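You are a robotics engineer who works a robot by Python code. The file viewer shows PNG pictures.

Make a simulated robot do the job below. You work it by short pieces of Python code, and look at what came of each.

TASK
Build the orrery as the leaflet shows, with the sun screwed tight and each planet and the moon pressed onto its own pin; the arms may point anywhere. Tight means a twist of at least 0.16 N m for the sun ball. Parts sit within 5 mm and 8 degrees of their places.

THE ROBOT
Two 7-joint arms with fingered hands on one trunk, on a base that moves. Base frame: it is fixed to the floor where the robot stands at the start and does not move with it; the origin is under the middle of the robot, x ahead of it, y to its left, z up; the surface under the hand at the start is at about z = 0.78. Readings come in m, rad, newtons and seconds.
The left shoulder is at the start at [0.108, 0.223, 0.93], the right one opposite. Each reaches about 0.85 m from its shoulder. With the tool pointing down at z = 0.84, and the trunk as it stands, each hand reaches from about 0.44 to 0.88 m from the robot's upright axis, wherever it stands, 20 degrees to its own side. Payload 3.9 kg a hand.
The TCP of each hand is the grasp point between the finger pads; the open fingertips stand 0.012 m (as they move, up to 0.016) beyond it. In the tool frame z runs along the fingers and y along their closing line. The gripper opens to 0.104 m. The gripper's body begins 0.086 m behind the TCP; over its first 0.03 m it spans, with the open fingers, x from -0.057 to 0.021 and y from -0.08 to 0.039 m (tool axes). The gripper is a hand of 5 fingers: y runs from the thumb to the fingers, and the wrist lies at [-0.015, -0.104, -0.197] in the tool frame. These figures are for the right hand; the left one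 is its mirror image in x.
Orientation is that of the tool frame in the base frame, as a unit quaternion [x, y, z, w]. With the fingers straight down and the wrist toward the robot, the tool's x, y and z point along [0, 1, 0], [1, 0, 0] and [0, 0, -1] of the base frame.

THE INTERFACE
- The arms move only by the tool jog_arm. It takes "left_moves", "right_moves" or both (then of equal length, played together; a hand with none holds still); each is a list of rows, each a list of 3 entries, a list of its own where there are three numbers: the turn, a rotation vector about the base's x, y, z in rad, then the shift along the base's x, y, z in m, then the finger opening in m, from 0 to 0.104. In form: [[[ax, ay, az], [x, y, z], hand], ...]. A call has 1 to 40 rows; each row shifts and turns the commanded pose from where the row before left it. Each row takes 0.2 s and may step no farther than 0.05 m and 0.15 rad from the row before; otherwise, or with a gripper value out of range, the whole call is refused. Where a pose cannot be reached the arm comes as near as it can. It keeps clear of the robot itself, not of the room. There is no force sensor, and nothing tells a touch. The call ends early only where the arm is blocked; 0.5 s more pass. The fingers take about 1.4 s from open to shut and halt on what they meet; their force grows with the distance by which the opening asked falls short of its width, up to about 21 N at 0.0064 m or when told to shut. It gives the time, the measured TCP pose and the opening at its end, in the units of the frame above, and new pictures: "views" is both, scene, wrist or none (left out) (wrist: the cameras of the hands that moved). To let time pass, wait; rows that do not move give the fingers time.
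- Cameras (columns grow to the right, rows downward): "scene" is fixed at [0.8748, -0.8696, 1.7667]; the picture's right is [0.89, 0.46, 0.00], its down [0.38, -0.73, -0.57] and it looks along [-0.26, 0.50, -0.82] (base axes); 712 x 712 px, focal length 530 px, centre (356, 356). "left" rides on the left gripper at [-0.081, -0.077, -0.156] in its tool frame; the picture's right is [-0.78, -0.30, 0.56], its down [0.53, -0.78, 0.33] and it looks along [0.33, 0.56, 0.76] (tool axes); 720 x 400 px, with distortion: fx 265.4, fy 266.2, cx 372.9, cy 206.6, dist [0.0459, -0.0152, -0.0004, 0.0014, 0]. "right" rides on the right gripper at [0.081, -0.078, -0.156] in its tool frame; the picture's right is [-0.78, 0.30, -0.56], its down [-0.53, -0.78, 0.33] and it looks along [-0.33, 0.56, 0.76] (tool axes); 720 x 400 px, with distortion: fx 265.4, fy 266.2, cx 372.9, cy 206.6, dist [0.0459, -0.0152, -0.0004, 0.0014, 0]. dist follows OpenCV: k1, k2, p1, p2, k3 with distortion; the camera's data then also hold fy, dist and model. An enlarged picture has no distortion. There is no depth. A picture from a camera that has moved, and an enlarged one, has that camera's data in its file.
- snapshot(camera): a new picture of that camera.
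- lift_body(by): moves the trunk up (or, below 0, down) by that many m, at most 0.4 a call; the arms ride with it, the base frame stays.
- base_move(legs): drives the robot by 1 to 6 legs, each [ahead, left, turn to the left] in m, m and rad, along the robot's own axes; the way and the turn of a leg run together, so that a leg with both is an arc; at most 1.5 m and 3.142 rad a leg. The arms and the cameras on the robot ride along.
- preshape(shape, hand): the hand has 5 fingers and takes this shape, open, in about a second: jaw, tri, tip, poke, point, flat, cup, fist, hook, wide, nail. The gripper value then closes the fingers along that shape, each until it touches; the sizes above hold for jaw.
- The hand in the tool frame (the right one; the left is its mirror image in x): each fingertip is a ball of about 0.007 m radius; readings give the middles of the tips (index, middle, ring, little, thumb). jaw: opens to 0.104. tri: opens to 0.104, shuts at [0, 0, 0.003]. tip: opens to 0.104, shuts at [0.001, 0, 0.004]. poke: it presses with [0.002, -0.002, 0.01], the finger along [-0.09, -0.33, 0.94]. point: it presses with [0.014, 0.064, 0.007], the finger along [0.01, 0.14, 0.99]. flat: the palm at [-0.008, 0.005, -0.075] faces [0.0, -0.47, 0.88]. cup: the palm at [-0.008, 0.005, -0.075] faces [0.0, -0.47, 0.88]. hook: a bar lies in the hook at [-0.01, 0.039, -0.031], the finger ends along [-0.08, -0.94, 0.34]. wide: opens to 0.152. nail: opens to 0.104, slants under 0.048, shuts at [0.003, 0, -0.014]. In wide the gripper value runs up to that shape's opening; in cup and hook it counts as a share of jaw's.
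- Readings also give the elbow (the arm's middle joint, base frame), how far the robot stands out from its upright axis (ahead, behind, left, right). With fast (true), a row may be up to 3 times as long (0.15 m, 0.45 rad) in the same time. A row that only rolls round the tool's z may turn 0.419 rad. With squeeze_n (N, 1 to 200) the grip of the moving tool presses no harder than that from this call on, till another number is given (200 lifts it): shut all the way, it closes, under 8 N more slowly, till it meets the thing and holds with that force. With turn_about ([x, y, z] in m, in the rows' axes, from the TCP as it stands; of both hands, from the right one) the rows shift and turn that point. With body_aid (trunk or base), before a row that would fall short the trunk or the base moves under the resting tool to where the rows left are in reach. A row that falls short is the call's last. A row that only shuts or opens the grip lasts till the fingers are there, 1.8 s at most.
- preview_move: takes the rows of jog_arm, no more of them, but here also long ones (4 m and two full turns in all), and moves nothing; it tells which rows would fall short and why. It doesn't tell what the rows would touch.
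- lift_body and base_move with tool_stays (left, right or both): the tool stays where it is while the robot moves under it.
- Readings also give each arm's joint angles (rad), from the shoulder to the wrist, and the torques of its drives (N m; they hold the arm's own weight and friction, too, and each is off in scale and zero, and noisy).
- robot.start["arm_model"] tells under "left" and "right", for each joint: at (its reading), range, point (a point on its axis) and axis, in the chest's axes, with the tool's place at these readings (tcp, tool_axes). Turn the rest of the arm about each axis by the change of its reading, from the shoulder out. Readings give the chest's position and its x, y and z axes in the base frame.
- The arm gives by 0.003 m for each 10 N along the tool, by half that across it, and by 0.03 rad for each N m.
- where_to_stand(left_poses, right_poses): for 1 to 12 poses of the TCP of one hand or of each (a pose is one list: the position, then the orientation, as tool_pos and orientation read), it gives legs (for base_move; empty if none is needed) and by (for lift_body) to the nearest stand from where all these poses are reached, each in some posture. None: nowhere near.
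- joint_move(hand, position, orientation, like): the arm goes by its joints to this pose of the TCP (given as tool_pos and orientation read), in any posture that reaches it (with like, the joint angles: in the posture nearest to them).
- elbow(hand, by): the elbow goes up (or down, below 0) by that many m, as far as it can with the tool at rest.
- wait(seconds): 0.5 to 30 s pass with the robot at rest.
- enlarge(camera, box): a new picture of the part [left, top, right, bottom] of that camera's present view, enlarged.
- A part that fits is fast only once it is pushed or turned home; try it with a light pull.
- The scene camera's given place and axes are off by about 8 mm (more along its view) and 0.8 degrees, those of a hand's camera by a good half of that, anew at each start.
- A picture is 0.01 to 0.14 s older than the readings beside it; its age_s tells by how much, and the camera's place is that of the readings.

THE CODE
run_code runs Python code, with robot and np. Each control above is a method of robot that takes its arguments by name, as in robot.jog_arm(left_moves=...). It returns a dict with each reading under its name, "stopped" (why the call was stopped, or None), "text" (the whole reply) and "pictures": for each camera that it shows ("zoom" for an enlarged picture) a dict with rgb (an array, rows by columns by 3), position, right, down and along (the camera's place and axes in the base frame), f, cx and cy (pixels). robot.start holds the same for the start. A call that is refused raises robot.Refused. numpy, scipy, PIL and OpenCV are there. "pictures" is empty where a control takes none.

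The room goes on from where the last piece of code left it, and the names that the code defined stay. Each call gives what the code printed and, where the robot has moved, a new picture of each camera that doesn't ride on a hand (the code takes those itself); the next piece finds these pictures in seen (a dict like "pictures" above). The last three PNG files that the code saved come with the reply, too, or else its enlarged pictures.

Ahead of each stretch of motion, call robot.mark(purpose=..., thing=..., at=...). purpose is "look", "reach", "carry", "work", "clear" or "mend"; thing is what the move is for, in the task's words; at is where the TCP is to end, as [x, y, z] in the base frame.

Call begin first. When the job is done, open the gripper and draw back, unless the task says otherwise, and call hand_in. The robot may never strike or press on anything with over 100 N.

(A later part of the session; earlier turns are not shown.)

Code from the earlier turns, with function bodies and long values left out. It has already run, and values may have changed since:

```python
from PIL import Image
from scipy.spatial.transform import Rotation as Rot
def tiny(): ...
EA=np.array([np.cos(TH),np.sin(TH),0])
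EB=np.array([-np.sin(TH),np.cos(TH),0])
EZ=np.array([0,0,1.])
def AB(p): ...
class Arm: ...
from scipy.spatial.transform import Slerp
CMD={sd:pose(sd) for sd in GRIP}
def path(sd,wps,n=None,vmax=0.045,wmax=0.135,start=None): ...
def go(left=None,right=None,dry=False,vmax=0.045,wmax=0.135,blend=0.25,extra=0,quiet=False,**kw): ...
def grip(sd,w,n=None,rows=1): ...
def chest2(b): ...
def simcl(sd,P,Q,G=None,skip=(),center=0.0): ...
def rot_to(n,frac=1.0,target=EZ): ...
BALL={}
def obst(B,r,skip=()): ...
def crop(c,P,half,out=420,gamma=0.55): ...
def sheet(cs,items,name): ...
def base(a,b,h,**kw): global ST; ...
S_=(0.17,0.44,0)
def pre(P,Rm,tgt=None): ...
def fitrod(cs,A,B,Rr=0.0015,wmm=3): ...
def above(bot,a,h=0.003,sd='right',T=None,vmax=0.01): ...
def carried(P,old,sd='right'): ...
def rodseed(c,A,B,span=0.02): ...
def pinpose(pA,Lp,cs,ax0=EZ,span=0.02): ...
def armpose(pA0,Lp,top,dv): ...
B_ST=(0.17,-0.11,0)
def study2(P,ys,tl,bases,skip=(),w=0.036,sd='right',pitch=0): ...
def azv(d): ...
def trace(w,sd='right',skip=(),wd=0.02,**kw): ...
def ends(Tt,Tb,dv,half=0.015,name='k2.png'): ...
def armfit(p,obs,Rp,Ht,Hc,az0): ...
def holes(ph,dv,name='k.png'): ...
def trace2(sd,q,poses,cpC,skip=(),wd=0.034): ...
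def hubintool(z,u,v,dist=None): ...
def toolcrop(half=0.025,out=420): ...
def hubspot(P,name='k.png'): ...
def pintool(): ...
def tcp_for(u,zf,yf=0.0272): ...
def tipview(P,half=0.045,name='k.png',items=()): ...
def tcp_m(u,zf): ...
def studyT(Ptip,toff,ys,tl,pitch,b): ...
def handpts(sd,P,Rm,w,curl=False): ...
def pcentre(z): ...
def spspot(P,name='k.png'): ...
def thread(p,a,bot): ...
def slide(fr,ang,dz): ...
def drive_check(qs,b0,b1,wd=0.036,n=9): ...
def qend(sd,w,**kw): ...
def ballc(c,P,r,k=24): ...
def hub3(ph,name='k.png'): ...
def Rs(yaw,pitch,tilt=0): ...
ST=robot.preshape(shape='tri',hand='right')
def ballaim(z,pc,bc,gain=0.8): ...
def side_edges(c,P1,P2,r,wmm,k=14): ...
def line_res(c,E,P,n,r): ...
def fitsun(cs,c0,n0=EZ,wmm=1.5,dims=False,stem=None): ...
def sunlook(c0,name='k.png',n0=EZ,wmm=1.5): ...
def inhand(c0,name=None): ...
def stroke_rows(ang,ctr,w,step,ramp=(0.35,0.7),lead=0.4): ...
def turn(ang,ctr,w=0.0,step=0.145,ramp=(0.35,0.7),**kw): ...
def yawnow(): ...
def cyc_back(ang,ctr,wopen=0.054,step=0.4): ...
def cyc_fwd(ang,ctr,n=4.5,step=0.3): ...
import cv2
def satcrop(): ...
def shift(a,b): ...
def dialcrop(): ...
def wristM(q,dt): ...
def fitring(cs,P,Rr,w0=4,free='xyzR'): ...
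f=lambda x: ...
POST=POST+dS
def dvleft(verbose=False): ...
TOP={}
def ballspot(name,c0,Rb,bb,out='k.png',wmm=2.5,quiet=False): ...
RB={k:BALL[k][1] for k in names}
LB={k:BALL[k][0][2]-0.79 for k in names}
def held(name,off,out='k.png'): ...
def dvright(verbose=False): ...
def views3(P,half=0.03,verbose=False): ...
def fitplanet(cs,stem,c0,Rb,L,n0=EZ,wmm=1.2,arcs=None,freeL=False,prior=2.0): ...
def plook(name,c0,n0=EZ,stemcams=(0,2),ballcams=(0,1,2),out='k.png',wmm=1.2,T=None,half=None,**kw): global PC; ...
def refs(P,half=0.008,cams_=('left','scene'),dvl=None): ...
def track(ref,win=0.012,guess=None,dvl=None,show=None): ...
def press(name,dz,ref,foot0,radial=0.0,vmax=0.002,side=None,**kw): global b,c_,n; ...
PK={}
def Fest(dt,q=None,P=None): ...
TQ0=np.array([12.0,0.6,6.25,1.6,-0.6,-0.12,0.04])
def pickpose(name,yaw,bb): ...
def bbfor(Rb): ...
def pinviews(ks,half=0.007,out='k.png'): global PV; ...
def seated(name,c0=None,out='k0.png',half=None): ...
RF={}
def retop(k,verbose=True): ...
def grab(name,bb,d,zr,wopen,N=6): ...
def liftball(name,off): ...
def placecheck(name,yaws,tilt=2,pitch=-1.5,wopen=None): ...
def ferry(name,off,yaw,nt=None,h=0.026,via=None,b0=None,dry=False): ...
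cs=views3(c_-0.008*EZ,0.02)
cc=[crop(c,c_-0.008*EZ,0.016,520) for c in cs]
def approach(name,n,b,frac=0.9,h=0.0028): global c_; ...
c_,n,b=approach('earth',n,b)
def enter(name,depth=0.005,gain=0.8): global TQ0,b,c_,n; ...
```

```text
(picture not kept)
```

```python
def presshome(name,dz,radial,N=10,yld=0.004):
    global c_,n,b
    old=CMD['right']; P,Rm=old; u=(TOP[name]-POST)*[1,1,0]; u/=np.linalg.norm(u); free=max(0.001,0.0075-(TOP[name][2]-b[2]))
    go(right=[(P-free*EZ,Rm,0.0),(P-(free+0.55*(dz-free))*EZ+0.7*radial*u,Rm,0.0),(P-dz*EZ+radial*u,Rm,0.0)],vmax=0.0035,blend=0,squeeze_n=N)
    return state(name)
def state(name):
    global c_,n,b
    u=(TOP[name]-POST)*[1,1,0]; r_=np.linalg.norm(u); u/=r_
    F,sc,e=track(RF[name]); dF=F-RF[name][0]; th=-dF[2]/r_; ng=EZ+th*u
    cg=TOP[name]+dF+th*(TOP[name][2]-RF[name][0][2])*u+(LB[name]-0.0075)*ng
    c_,n,b=plook(name,cg,ng,wmm=1.5,**PK.get(name,{}))
    dep=TOP[name][2]+dF[2]-b[2]
    print('foot moved mm',(AB(dF)*1000).round(2),sc,'| depth %.2f'%(dep*1000),'| force',Fest(np.array(ST['right_joint torques'])-TQ0),'| ball in cmd tool',(CMD['right'][1].T@(c_-CMD['right'][0])*1000).round(1)); return dF,dep
PE=CMD['right'][0].copy(); bE=b.copy()
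presshome('earth',0.0125,0.0033); tiny()
```

```text
t 638.7
 right [0.595  0.4325 0.9918] w 0.0099 err mm [-1.6 -0.9  2.9] deg [ 0.1 -0.  -0.1] el [0.49 0.12 1.22] cl 0.117 q [ 1.45  0.33 -1.63  1.89  0.92 -1.56  1.72]
earth [0.5944 0.4337 0.9913] axis [-0.048  0.016  0.999] mouth-pin mm [ -3.31   1.3  -12.37] L 0.0173 r 0.0044 res 0.06 [31, 25, 37, 12, 0, 40, 27]
foot moved mm [ 0.01 -0.52 -4.47] [0.72, 0.97] | depth 7.91 | force [ 0.4 -1.  -4.9] | ball in cmd tool [-0.  -2.5 -2.1]
at 639 s; pictures: scene, k.png, t.png
```

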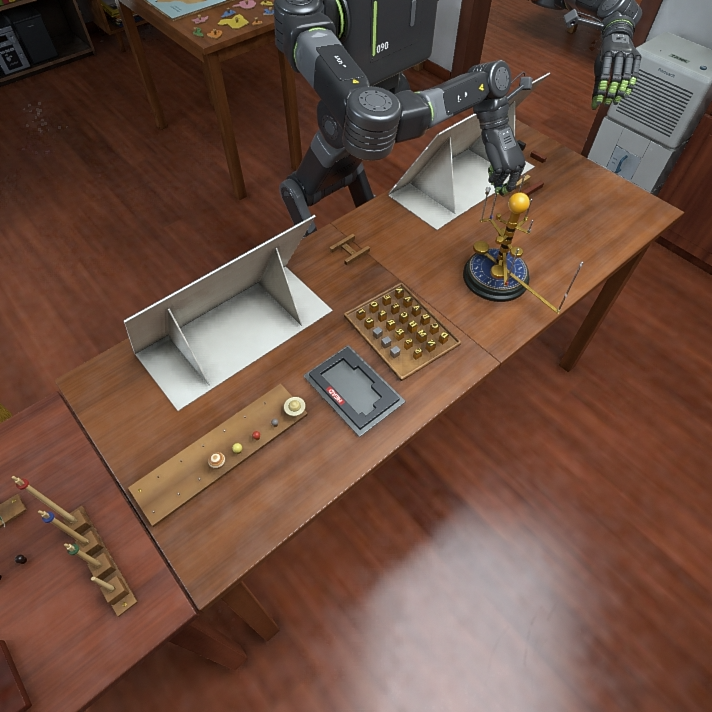

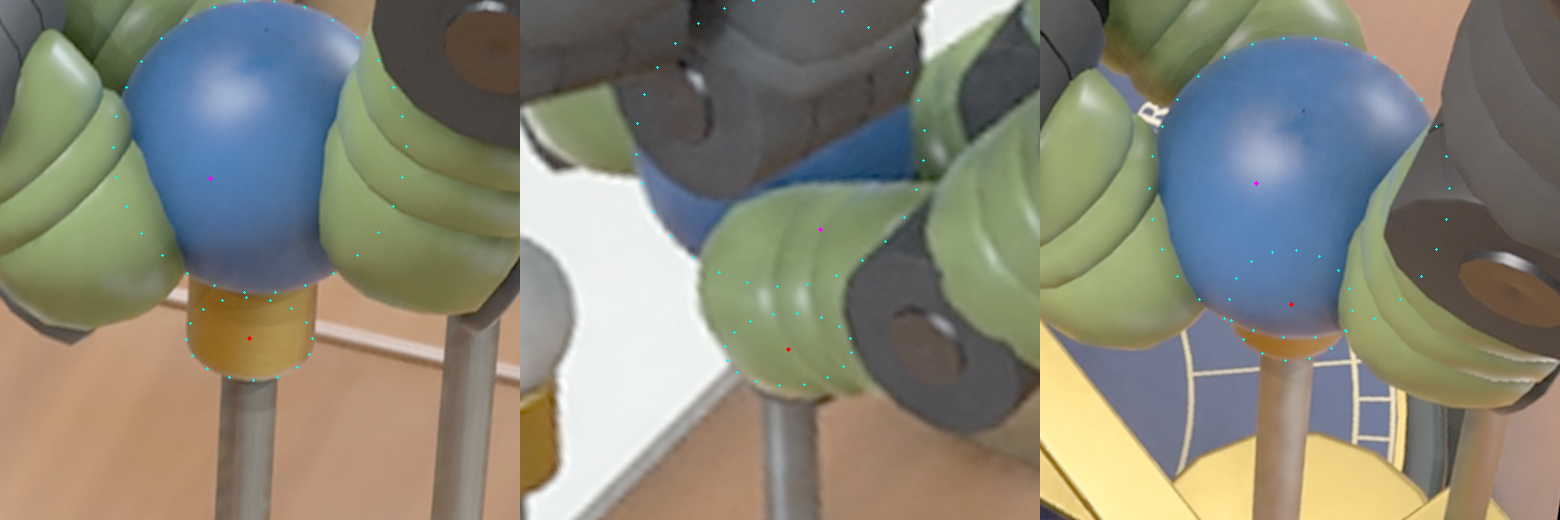

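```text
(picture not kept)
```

```python
def pull(name,Pto,N=4):
    P,Rm=CMD['right']; go(right=[(P+0.55*(Pto-P),Rm,0.0),(Pto,Rm,0.0)],vmax=0.005,blend=0,squeeze_n=N); return state(name)
u=(TOP['earth']-POST)*[1,1,0]; u/=np.linalg.norm(u)
dF,dep=pull('earth',PE-0.0005*EZ-0.0005*u); tiny()
```

```text
t 639.9
 right [0.5992 0.4303 1.0004] w 0.0098 err mm [-0.8 -1.5 -0.5] deg [ 0.1  0.2 -0.2] el [0.5  0.12 1.23] cl 0.125 q [ 1.47  0.33 -1.62  1.88  0.94 -1.57  1.7 ]
earth [0.5998 0.4315 0.9979] axis [ 0.015 -0.014  1.   ] mouth-pin mm [ 0.94 -0.33 -5.77] L 0.0173 r 0.0044 res 0.07 [41, 31, 36, 12, 0, 40, 34]
foot moved mm [-0.29 -0.15  1.85] [0.89, 0.98] | depth 7.62 | force [-2.1  0.1  4. ] | ball in cmd tool [-0.4  0.2  3. ]
at 640 s; pictures: scene, k.png, t.png
```

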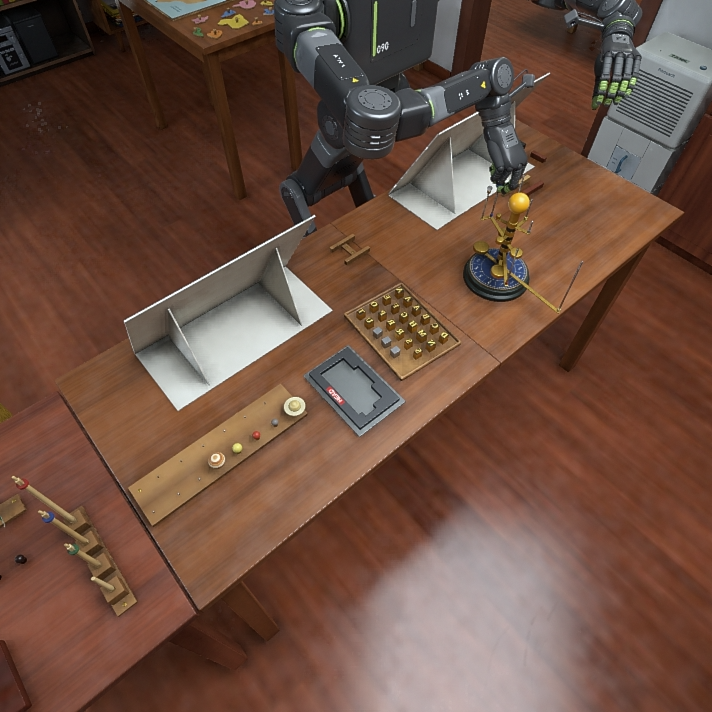

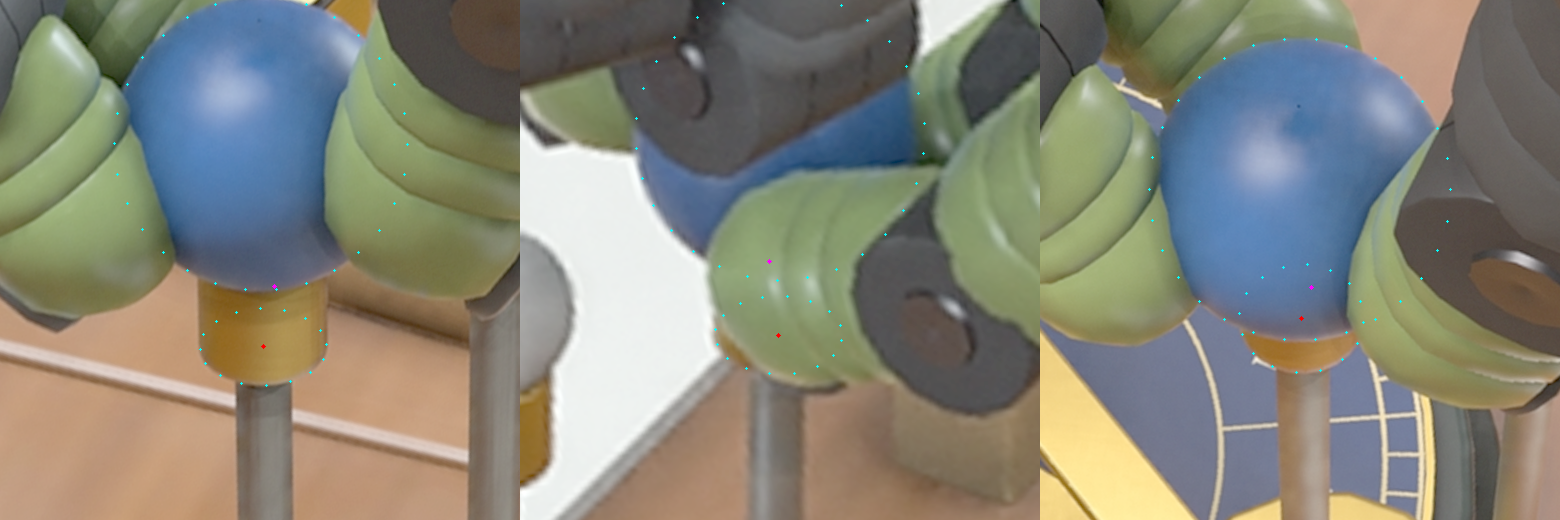

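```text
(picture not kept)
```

```python
BALL['earthF']=(TOP['earth']+0.0098*EZ,0.0099)
RB['venus']=0.0095
placecheck('venus',(-10,0,10,20,30,45,60))
def leave(name,nxt,yaw,wopen,bb,up=0.034,dry=True):
    P,Rm=CMD['right']; Pg,Rg=pickpose(nxt,yaw,bb); Pup=Pg+0.028*EA+0.02*EB; Pup[2]=1.02; Pp,Rp=pre(Pup,Rg,B_ST)
    sl=Slerp([0,1],Rot.from_matrix([Rm,Rp])); P1=P+up*EZ; P2=P1+0.01*EZ-0.1*EB
    w=[(P1,Rm,wopen),(P2,sl(0.25).as_matrix(),wopen),(Pp,Rp,2*RB[nxt]+0.012)]
    if dry:
        trace(w,skip=('p'+name,name+'F'),wd=wopen); q=qend('right',w)
        trace2('right',q,[(Pup+(Pg+0.03*EZ-Pup)*s,Rg) for s in np.linspace(0,1,4)]+[(Pg,Rg)],chest2(B_ST),skip=(nxt,),wd=2*RB[nxt]+0.01)
    return w,Pg,Rg
BBv=bbfor(RB['venus']); BBv[2]=0.0043; BBv[0]=-0.0006
w,Pg,Rg=leave('earth','venus',28,0.026,BBv)
```

```text
-10 closed 0.006 BsunF open 0.006 BsunF (np.float64(0.152), array([ 1.5,  0.2, -1.7,  1.7,  0.8, -1.5,  1.7]))
0 closed 0.007 BsunF open 0.007 BsunF (np.float64(0.153), array([ 1.5,  0.3, -1.7,  1.7,  0.8, -1.3,  1.6]))
10 closed 0.006 BsunF open 0.006 BsunF (np.float64(0.157), array([ 1.5,  0.3, -1.7,  1.7,  0.8, -1.2,  1.4]))
20 closed 0.007 BsunF open 0.007 BsunF (np.float64(0.156), array([ 1.5,  0.4, -1.7,  1.7,  0.9, -1.1,  1.2]))
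30 closed 0.010 BsunF open 0.010 BsunF (np.float64(0.152), array([ 1.5,  0.4, -1.7,  1.7,  1. , -0.9,  1. ]))
45 closed 0.018 BsunF open 0.018 BsunF (np.float64(0.151), array([ 1.5,  0.4, -1.8,  1.6,  1.2, -0.8,  0.6]))
60 closed 0.014 BsunF open 0.012 BsunF (np.float64(0.156), array([ 1.6,  0.4, -1.8,  1.5,  1.6, -0.7,  0.1]))
[0.6   0.432 1.028] True [ 1.51  0.33 -1.58  1.88  0.99 -1.6   1.68] [0.5  0.12 1.24] 0.140@25 0.031 BsunF
[0.598 0.42  1.04 ] True [ 1.53  0.38 -1.57  1.93  1.01 -1.59  1.64] [0.49 0.11 1.25] 0.144@25 0.034 BsunF
[0.595 0.376 1.044] True [ 1.53  0.54 -1.57  2.04  1.   -1.53  1.55] [0.47 0.06 1.25] 0.149@25 0.038 BsunF
[0.6   0.332 1.045] True [ 1.53  0.7  -1.56  2.1   1.   -1.44  1.42] [0.44 0.01 1.25] 0.151@8 0.054 BsunF
[0.613 0.3   1.044] True [ 1.52  0.83 -1.56  2.09  1.   -1.3   1.22] [ 0.42 -0.02  1.25] 0.152@8 0.071 BsunF
[0.628 0.267 1.039] True [ 1.51  0.94 -1.57  2.05  1.04 -1.15  1.  ] [ 0.39 -0.04  1.25] 0.154@11 0.092 BsunF
[0.646 0.235 1.033] True [ 1.49  1.02 -1.57  1.98  1.12 -0.99  0.75] [ 0.37 -0.06  1.25] 0.148@12 0.107 pmars
[0.664 0.21  1.025] True [ 1.47  1.05 -1.58  1.88  1.22 -0.88  0.51] [ 0.36 -0.06  1.25] 0.141@13 0.107 pmars
[0.676 0.197 1.02 ] True [ 1.46  1.06 -1.58  1.81  1.3  -0.83  0.37] [ 0.36 -0.07  1.24] 0.137@13 0.109 pmars
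[ 0.676 -0.341  1.02 ] True [ 1.47  1.05 -1.58  1.82  1.3  -0.83  0.37] sw 0 [ 0.36 -0.61  1.24] 0.153@27 0.156 leaf
[ 0.667 -0.348  0.96 ] True [ 1.36  1.06 -1.63  1.8   1.19 -0.71  0.4 ] sw 2 [ 0.35 -0.61  1.22] 0.104@27 0.107 leaf
[ 0.657 -0.354  0.901] True [ 1.25  1.05 -1.67  1.75  1.08 -0.58  0.44] sw 3 [ 0.35 -0.6   1.2 ] 0.068@27 0.071 leaf
[ 0.648 -0.361  0.841] True [ 1.13  1.01 -1.7   1.67  0.97 -0.46  0.49] sw 4 [ 0.35 -0.6   1.18] 0.045@15 0.023 Bjupiter
[ 0.648 -0.361  0.811] True [ 1.07  0.97 -1.7   1.59  0.92 -0.4   0.51] sw 4 [ 0.36 -0.59  1.16] 0.040@15 0.016 Bjupiter
at 640 s; pictures: none, as the robot has not moved
```

```python
robot.mark(purpose='clear',thing='Earth',at=w[0][0].tolist())
grip('right',0.025)
robot.mark(purpose='reach',thing='Venus',at=Pg.tolist())
go(right=w,blend=0)
def afterball(name):
    cm,nm=seated(name); F,sc,e=track(RF[name]); dF=F-RF[name][0]; print('foot',(AB(dF)*1000).round(2),sc,'depth %.2f'%((TOP[name][2]+dF[2]-(cm-LB[name]*nm)[2])*1000)); BALL[name+'F']=(cm,RB[name])
afterball('earth'); retop('venus')
def comedown(name,Pg,Rg,bb,Bs=None,h=0.028):
    base(*(Bs or B_ST)); Pa=Pg+h*EZ; wo=2*RB[name]+0.011
    w=[(Pa+0.04*EZ+0.012*EA,Rg,wo),(Pa,Rg,wo)]
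    P_,Q_=path('right',w)[1:]; s=simcl('right',P_,Q_,[wo]*len(P_),(name,)); print(s)
    if float(s.split()[3])<0.02: return None,None,None
    go(right=w,blend=0); return ballspot(name,BALL[name][0],RB[name],bb)
pr,d,zr=comedown('venus',Pg,Rg,BBv); tiny()
```

```text
t 641.3
 right [0.599  0.4318 1.0026] w 0.0249 err mm [-1.1  0.   1.7] deg [-0.   0.  -0.2] el [0.49 0.12 1.23] cl 0.125 q [ 1.47  0.34 -1.62  1.88  0.94 -1.57  1.7 ]
t 644.1
 right [0.6758 0.1945 1.0209] w 0.0275 err mm [ 0.3 -2.3  0.9] deg [ 0.1  0.1 -0. ] el [ 0.36 -0.07  1.24] cl 0.137 q [ 1.42  1.06 -1.54  1.82  1.28 -0.84  0.37]
earth centre [0.5986 0.4325 0.996 ] axis [ 0.005 -0.014  1.   ] mouth [0.5985 0.4327 0.9788] res 0.03
foot [ 0.04  0.25 -0.02] [0.82, 0.99] depth 7.63
venus top [0.6735 0.4574 0.9865] moved mm [ 0.68  0.12 -0.04] [0.89, 0.95]
t 647.3 None base [ 0.1679 -0.1156] h -0.2 [('left', [0.664, 0.082, 1.146]), ('right', [0.677, -0.351, 1.02])]
ok True armcl 0.046 hand 0.022 Bjupiter@4 margin 0.72 end q [ 1.08  0.99 -1.65  1.65  0.92 -0.48  0.51] sw 3
t 649.3
 right [ 0.6501 -0.3604  0.8418] w 0.0275 err mm [2.2 0.5 2.8] deg [ 0.1  0.1 -0.3] el [ 0.35 -0.6   1.17] cl 0.042 q [ 1.04  1.   -1.6   1.66  0.93 -0.49  0.49]
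venus [ 0.6493 -0.3617  0.807 ] res 0.05 off tool mm [-3.8 -2.5 30.7] tips-centre [40.6 38.6 39.4] tips dz [32.3 30.6 31.9]
at 649 s; pictures: scene, k0.png, k.png, t.png
```

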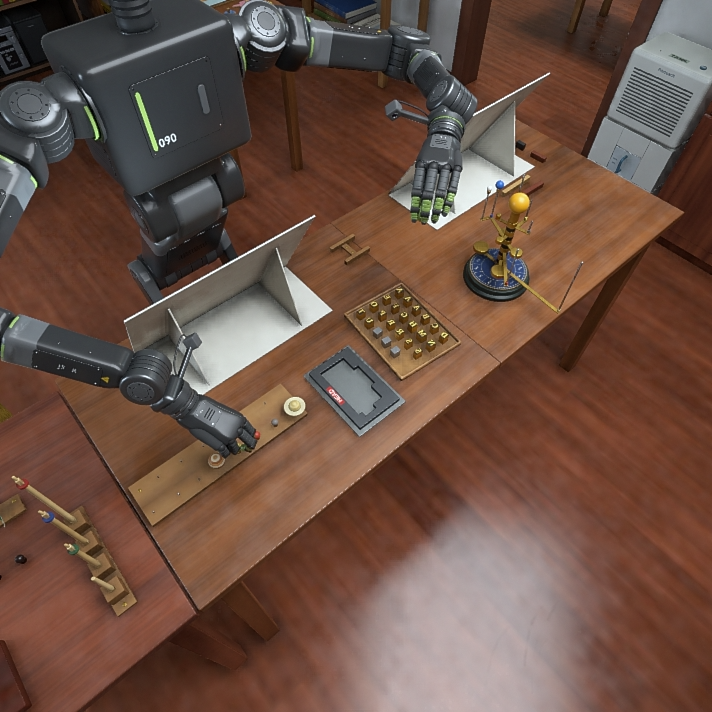

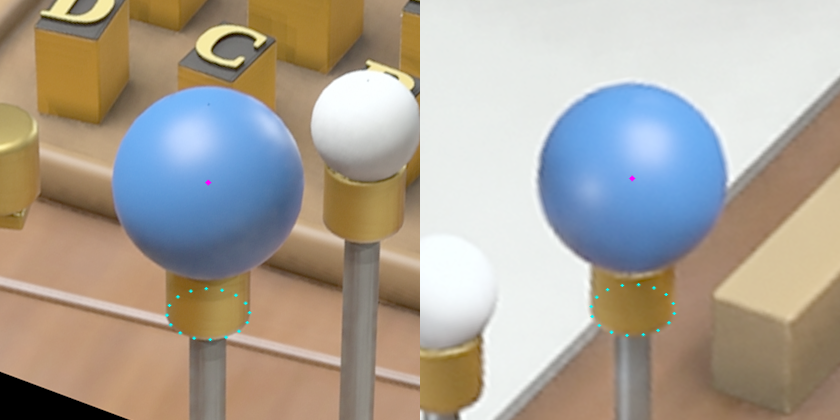

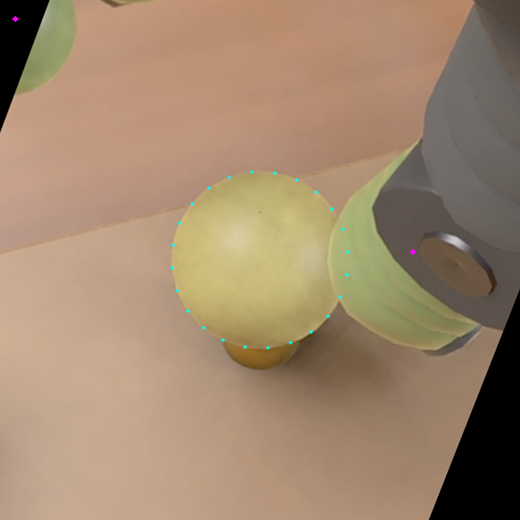

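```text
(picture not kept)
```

```python
BBv=np.array([-0.0011,0.0003,0.0043]); d=pr-(zr['tool'][0]+zr['tool'][1]@BBv)
pr,off,zr=grab('venus',BBv,d,zr,0.029); tiny()
```

```text
t 650.6
 right [ 0.6492 -0.362   0.8105] w 0.0268 err mm [1.1 1.  1.4] deg [ 0.1  0.1 -0.2] el [ 0.35 -0.6   1.15] cl 0.038 q [ 0.99  0.96 -1.6   1.59  0.9  -0.43  0.48]
venus [ 0.6495 -0.3616  0.8071] res 0.02 off tool mm [ 0.5  0.5 -1.1] tips-centre [21.9 22.8 24.2] tips dz [-0.3 -1.3 -0. ]
t 651.2
 right [ 0.6483 -0.3612  0.8113] w 0.0219 err mm [0.1 1.2 1.3] deg [ 0.1  0.1 -0.2] el [ 0.35 -0.6   1.15] cl 0.038 q [ 0.99  0.96 -1.6   1.59  0.9  -0.44  0.48]
t 652.5
 right [ 0.6482 -0.3614  0.8114] w 0.0110 err mm [-0.   1.1  1.4] deg [ 0.1  0.1 -0.2] el [ 0.35 -0.6   1.15] cl 0.039 q [ 0.99  0.96 -1.6   1.59  0.9  -0.44  0.48]
venus [ 0.6491 -0.3606  0.8067] res 0.04 off tool mm [ 0.2 -0.3  1.1] tips-centre [15.  14.5 13.7] tips dz [2.3 1.7 2.1]
at 652 s; pictures: scene, k0.png, k.png, t.png
```

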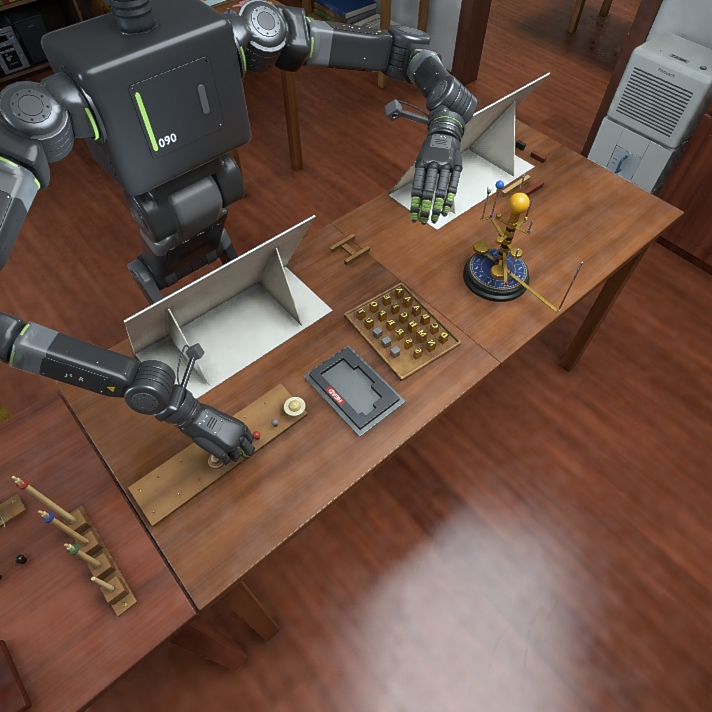

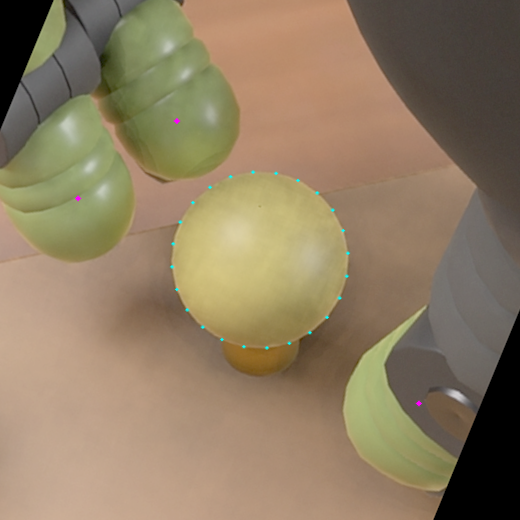

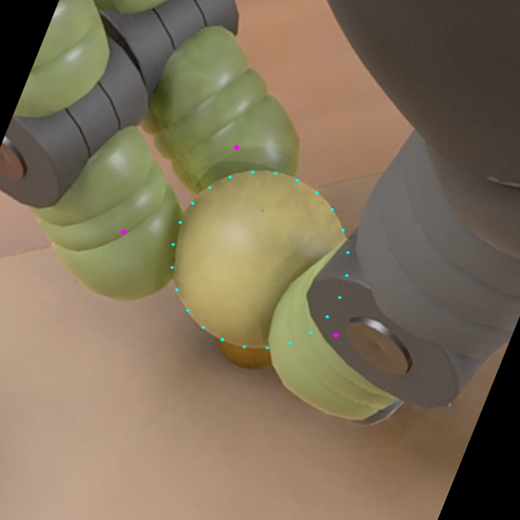

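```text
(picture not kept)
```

```python
pr,off,zr=liftball('venus',off)
w,Rn=ferry('venus',off,42,None,h=0.05,dry=True); tiny()
```

```text
t 653.8
 right [ 0.6489 -0.361   0.8352] w 0.0101 err mm [0.7 1.5 1.2] deg [ 0.1  0.1 -0.2] el [ 0.35 -0.6   1.17] cl 0.042 q [ 1.03  0.99 -1.59  1.64  0.93 -0.48  0.47]
venus [ 0.651  -0.3599  0.8293] res 0.04 off tool mm [0.1 0.  0. ] tips-centre [14.2 14.5 14.1] tips dz [1.7 1.7 2.4]
ok True armcl 0.053 hand 0.034 Bjupiter@0 margin 0.72 end q [ 1.48  0.46 -1.5   1.68  1.18 -1.01  0.58] sw -4
right [ 0.67 -0.09  1.05] hand 0.178 leaf arm 0.140 leaf
right [ 0.67 -0.05  1.05] hand 0.178 leaf arm 0.136 leaf
right [ 0.67 -0.    1.05] hand 0.178 leaf arm 0.136 leaf
right [0.67 0.04 1.05] hand 0.180 leaf arm 0.136 leaf
right [0.67 0.09 1.05] hand 0.190 leaf arm 0.136 leaf
right [0.67 0.14 1.05] hand 0.175 pmars arm 0.136 leaf
right [0.67 0.18 1.05] hand 0.140 pmars arm 0.136 leaf
right [0.67 0.23 1.05] hand 0.110 pmars arm 0.136 leaf
right [0.67 0.27 1.05] hand 0.083 BsunF arm 0.132 BsunF
right [0.67 0.32 1.05] hand 0.041 BsunF arm 0.100 BsunF
right [0.67 0.37 1.05] hand 0.011 BsunF arm 0.076 BsunF
right [0.67 0.41 1.05] hand 0.011 BsunF arm 0.064 BsunF
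right [0.67 0.46 1.05] hand 0.037 BsunF arm 0.067 BsunF
at 654 s; pictures: scene, k.png, t.png
```

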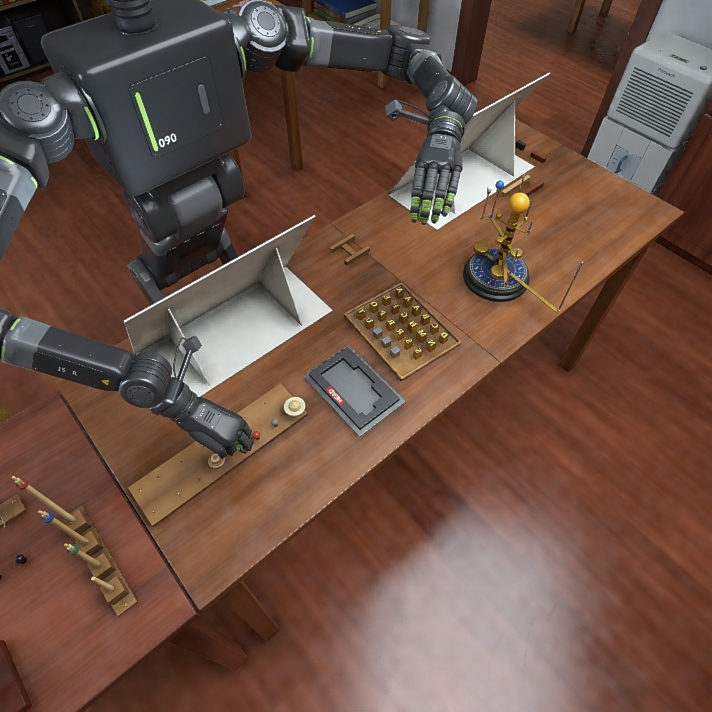

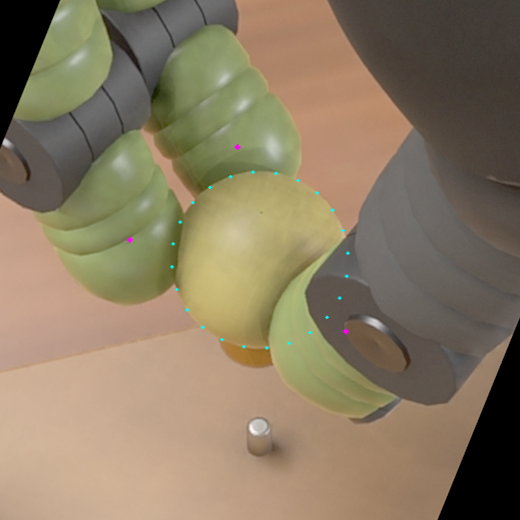

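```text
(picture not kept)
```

```python
w,Rn=ferry('venus',off,42,None,h=0.076)
go(right=w,vmax=0.04,blend=0)
base(*S_)
def lower(name,off,h=0.02):
    P,Rm=CMD['right']; Pt=TOP[name]+(LB[name]+h)*EZ-Rm@off; w=[(np.array([*Pt[:2],(P[2]+Pt[2])/2+0.005]),Rm,0.0),(Pt,Rm,0.0)]
    P_,Q_=path('right',w,vmax=0.02)[1:]; print(simcl('right',P_,Q_,[2*RB[name]-0.006]*len(P_),('p'+name,))); go(right=w,vmax=0.02,blend=0)
lower('venus',off)
pc=CMD['right'][0]+CMD['right'][1]@off
c_,n,b=plook('venus',pc,wmm=2.0); c_,n,b=plook('venus',c_,n,wmm=1.0); tiny()
```

```text
ok True armcl 0.053 hand 0.035 Bjupiter@0 margin 0.72 end q [ 1.53  0.46 -1.47  1.68  1.23 -1.05  0.57] sw -5
t 656.6
 right [ 0.6735 -0.0926  1.085 ] w 0.0000 err mm [2.  2.6 0.3] deg [ 0.1 -0.1 -0.2] el [ 0.48 -0.46  1.25] cl 0.153 q [ 1.52  0.45 -1.45  1.68  1.22 -1.08  0.57]
t 660.4 None base [0.1741 0.4429] h -0.0 [('left', [0.668, 0.641, 1.145]), ('right', [0.677, 0.466, 1.085])]
ok True armcl 0.134 hand 0.028 BsunF@3 margin 0.82 end q [ 1.42  0.47 -1.5   1.69  1.12 -0.99  0.58] sw -4
t 661.7
 right [0.6723 0.4565 1.0276] w 0.0000 err mm [-0.6 -1.2 -1.1] deg [-0.2  0.1  0.1] el [0.48 0.09 1.22] cl 0.133 q [ 1.42  0.48 -1.48  1.7   1.12 -1.    0.59]
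venus [0.6743 0.4574 1.0224] axis [-0.114  0.166  0.98 ] mouth-pin mm [ 2.73 -2.79 19.48] L 0.0167 r 0.0044 res 0.18 [28, 21, 23, 4, 0, 24, 30]
venus [0.6744 0.4573 1.0226] axis [-0.105  0.158  0.982] mouth-pin mm [ 2.65 -2.73 19.65] L 0.0167 r 0.0044 res 0.16 [33, 21, 21, 4, 0, 24, 31]
at 664 s; pictures: scene, k.png, t.png
```

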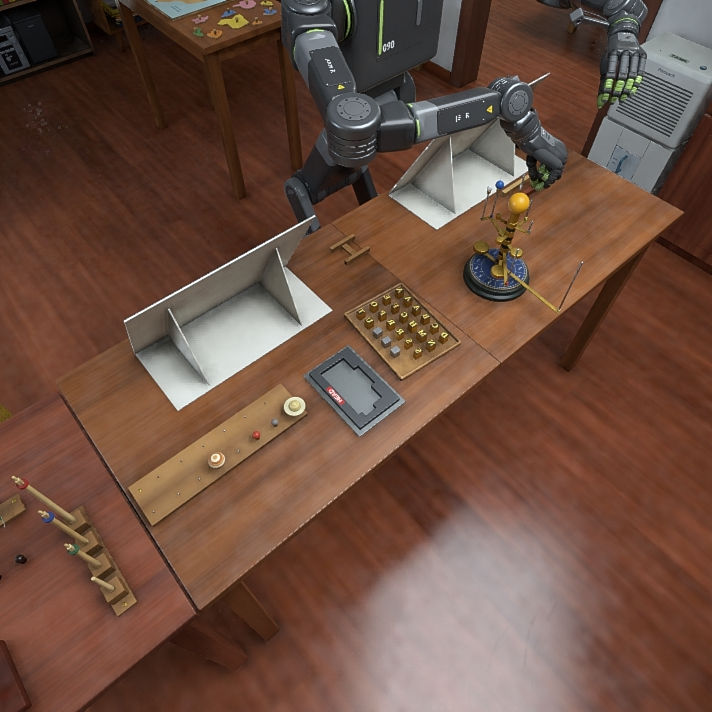

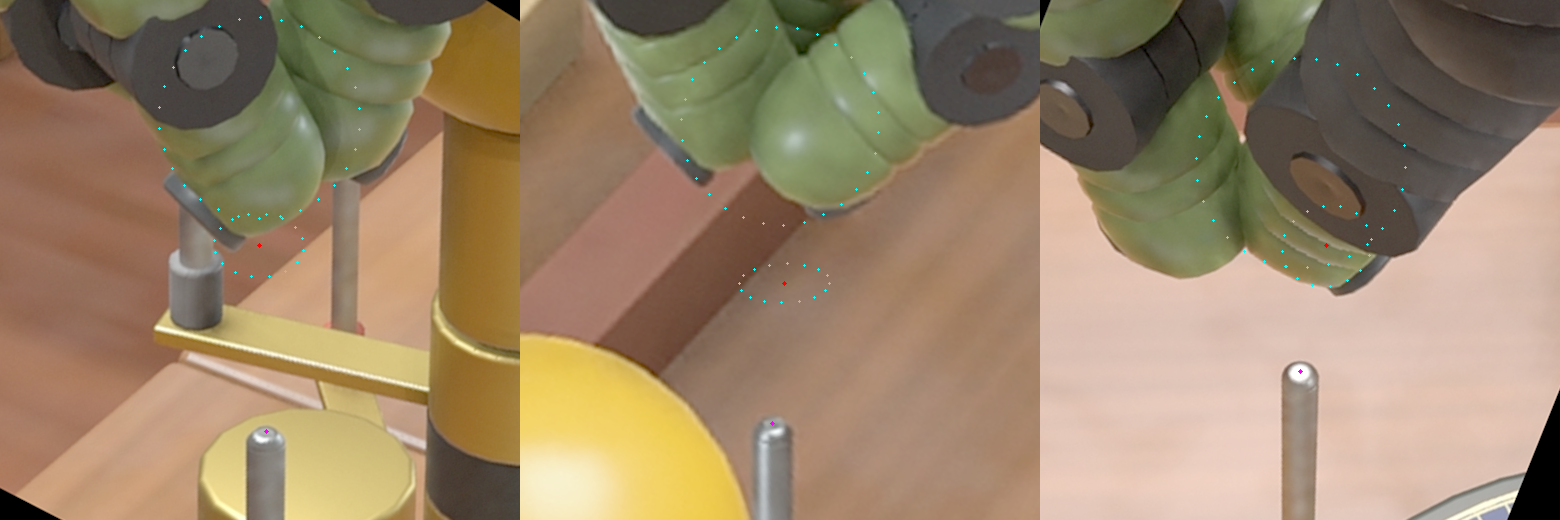

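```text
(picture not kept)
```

```python
full=robot.snapshot(camera='scene')['pictures']['scene']
ims=[]
for box in ([40,330,300,590],[220,240,480,500],[150,450,410,710],[380,330,700,650]):
    z=robot.enlarge(camera='scene',box=box)['pictures']['zoom']; ims.append(z['rgb'])
Image.fromarray(np.vstack([np.hstack(ims[:2]),np.hstack(ims[2:])])).save('k.png')
print(ST['right_fingertips'])
```

```text
[[0.009, 0.0034, 0.004], [-0.0099, 0.0031, 0.0038], [-0.0249, -0.0049, -0.063], [-0.036, -0.0062, -0.0684], [-0.0004, -0.004, 0.0033]]
at 666 s; pictures: k.png
```

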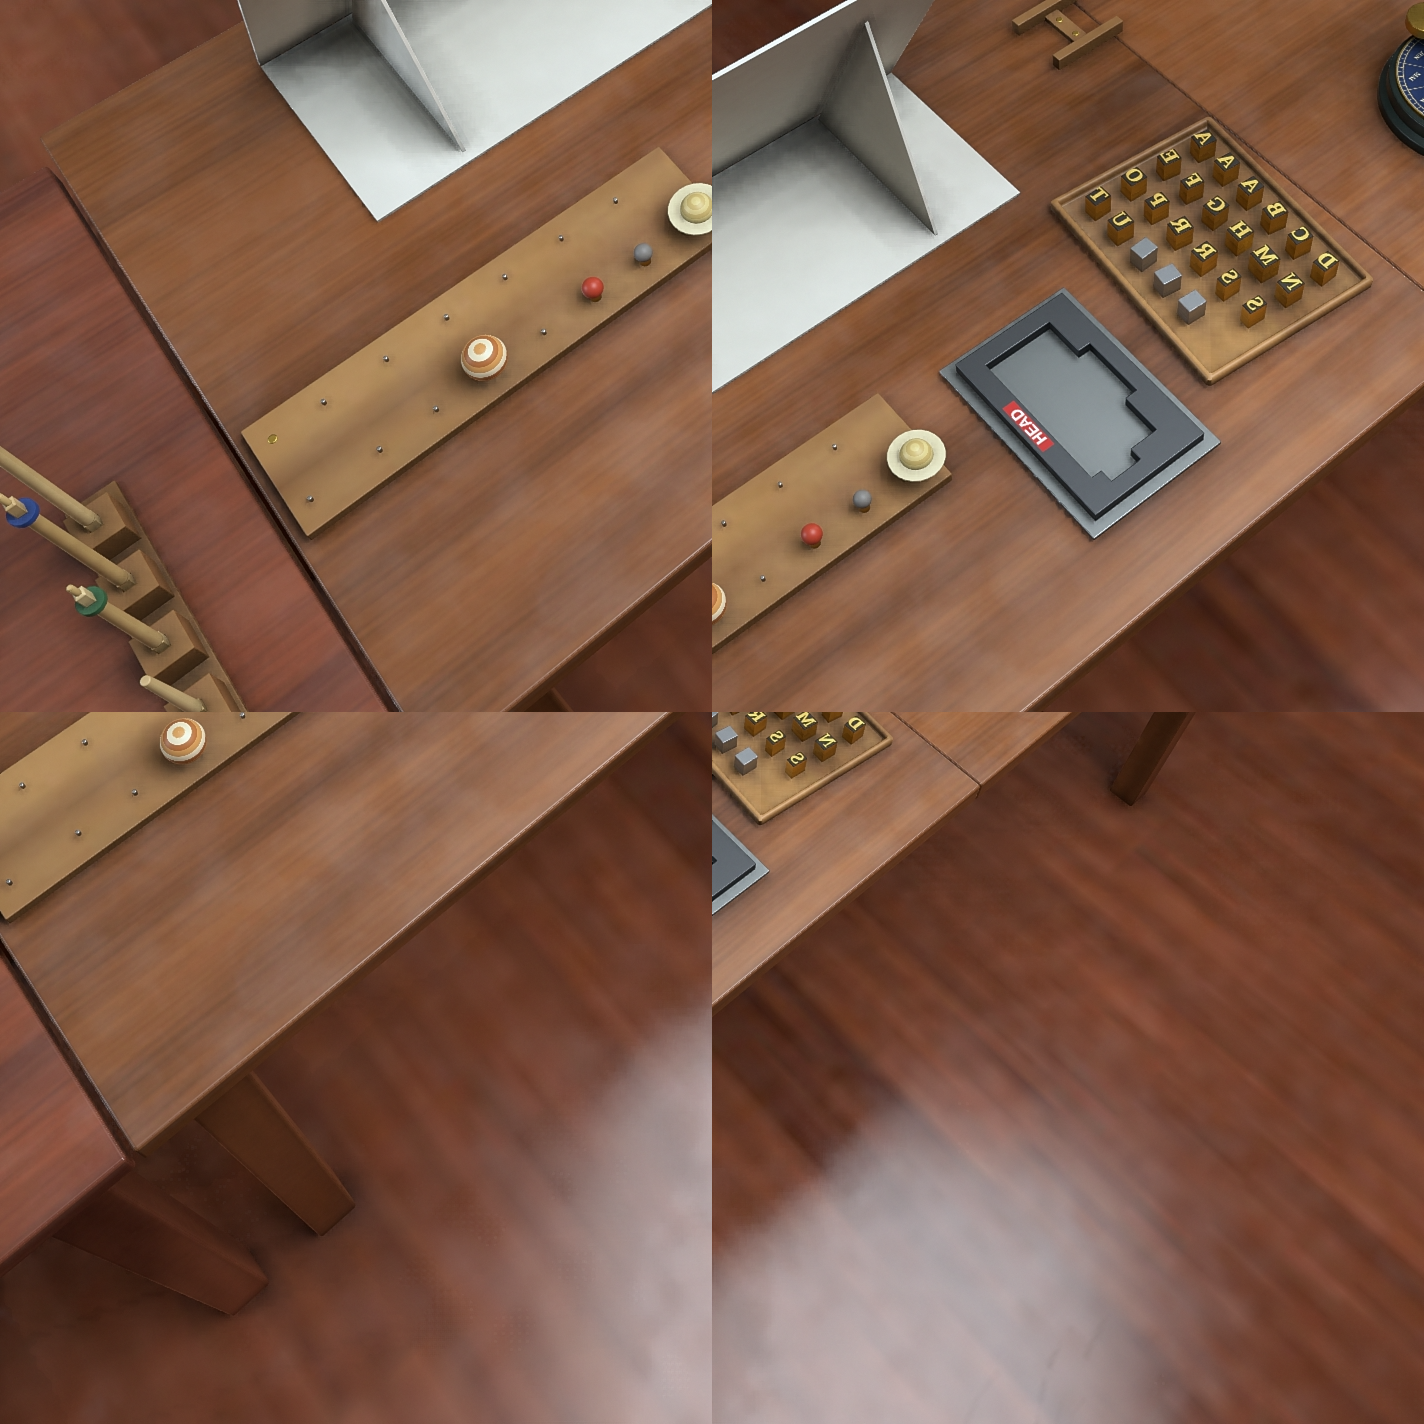

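```python
def scan(cam='scene',nx=4,ny=4):
    Wd,H=(712,712) if cam=='scene' else (720,400); out=[]; tiles=[]
    for j in range(ny):
        row=[]
        for i in range(nx):
            box=[Wd*i//nx,H*j//ny,Wd*(i+1)//nx,H*(j+1)//ny]; z=robot.enlarge(camera=cam,box=box)['pictures']['zoom']; row.append(z['rgb'])
        tiles.append(np.hstack(row))
    return np.vstack(tiles)
big=scan(); hsv=cv2.cvtColor(big,cv2.COLOR_RGB2HSV)
m=((hsv[...,0]>=23)&(hsv[...,0]<=36)&(hsv[...,1]>60)&(hsv[...,2]>50)).astype(np.uint8); m=cv2.morphologyEx(m,cv2.MORPH_OPEN,np.ones((5,5),np.uint8))
k,lab,st,ce=cv2.connectedComponentsWithStats(m)
cand=[(round(ce[i][0]/4),round(ce[i][1]/4),int(st[i,4]),int(st[i,2]),int(st[i,3])) for i in range(1,k) if st[i,4]>40]; print(cand)
Image.fromarray(big).resize((1424,1424)).save('k.png')
L_=robot.snapshot(camera='left')['pictures']['left']['rgb']; R_=robot.snapshot(camera='right')['pictures']['right']['rgb']
Image.fromarray(np.vstack([L_,R_])).resize((1440,1600)).save('k0.png')
```

```text
[(110, 8, 1155, 71, 56), (267, 3, 446, 44, 15), (235, 22, 3353, 120, 54), (341, 87, 323, 26, 18), (490, 109, 433, 21, 29), (599, 107, 50, 10, 5), (521, 200, 67, 9, 8), (525, 219, 134, 12, 14), (513, 276, 82, 12, 8), (520, 282, 45, 8, 6), (524, 284, 75, 9, 10), (400, 289, 90, 15, 7), (387, 298, 122, 18, 11), (408, 298, 181, 20, 14), (375, 305, 116, 15, 13), (396, 306, 169, 22, 14), (417, 307, 243, 24, 19), (555, 309, 77, 13, 12), (361, 311, 136, 19, 13), (383, 313, 187, 21, 15), (402, 314, 55, 9, 8), (405, 316, 144, 19, 13), (426, 316, 308, 26, 20), (370, 321, 180, 26, 14), (391, 322, 307, 29, 20), (412, 323, 144, 19, 14), (414, 325, 160, 19, 15), (436, 326, 155, 19, 14), (400, 331, 329, 27, 21), (422, 333, 442, 33, 27), (444, 335, 294, 25, 21), (409, 341, 225, 24, 15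), (432, 342, 252, 27, 16), (418, 351, 229, 24, 16), (294, 406, 1812, 50, 46)]
at 671 s; pictures: k.png, k0.png
```

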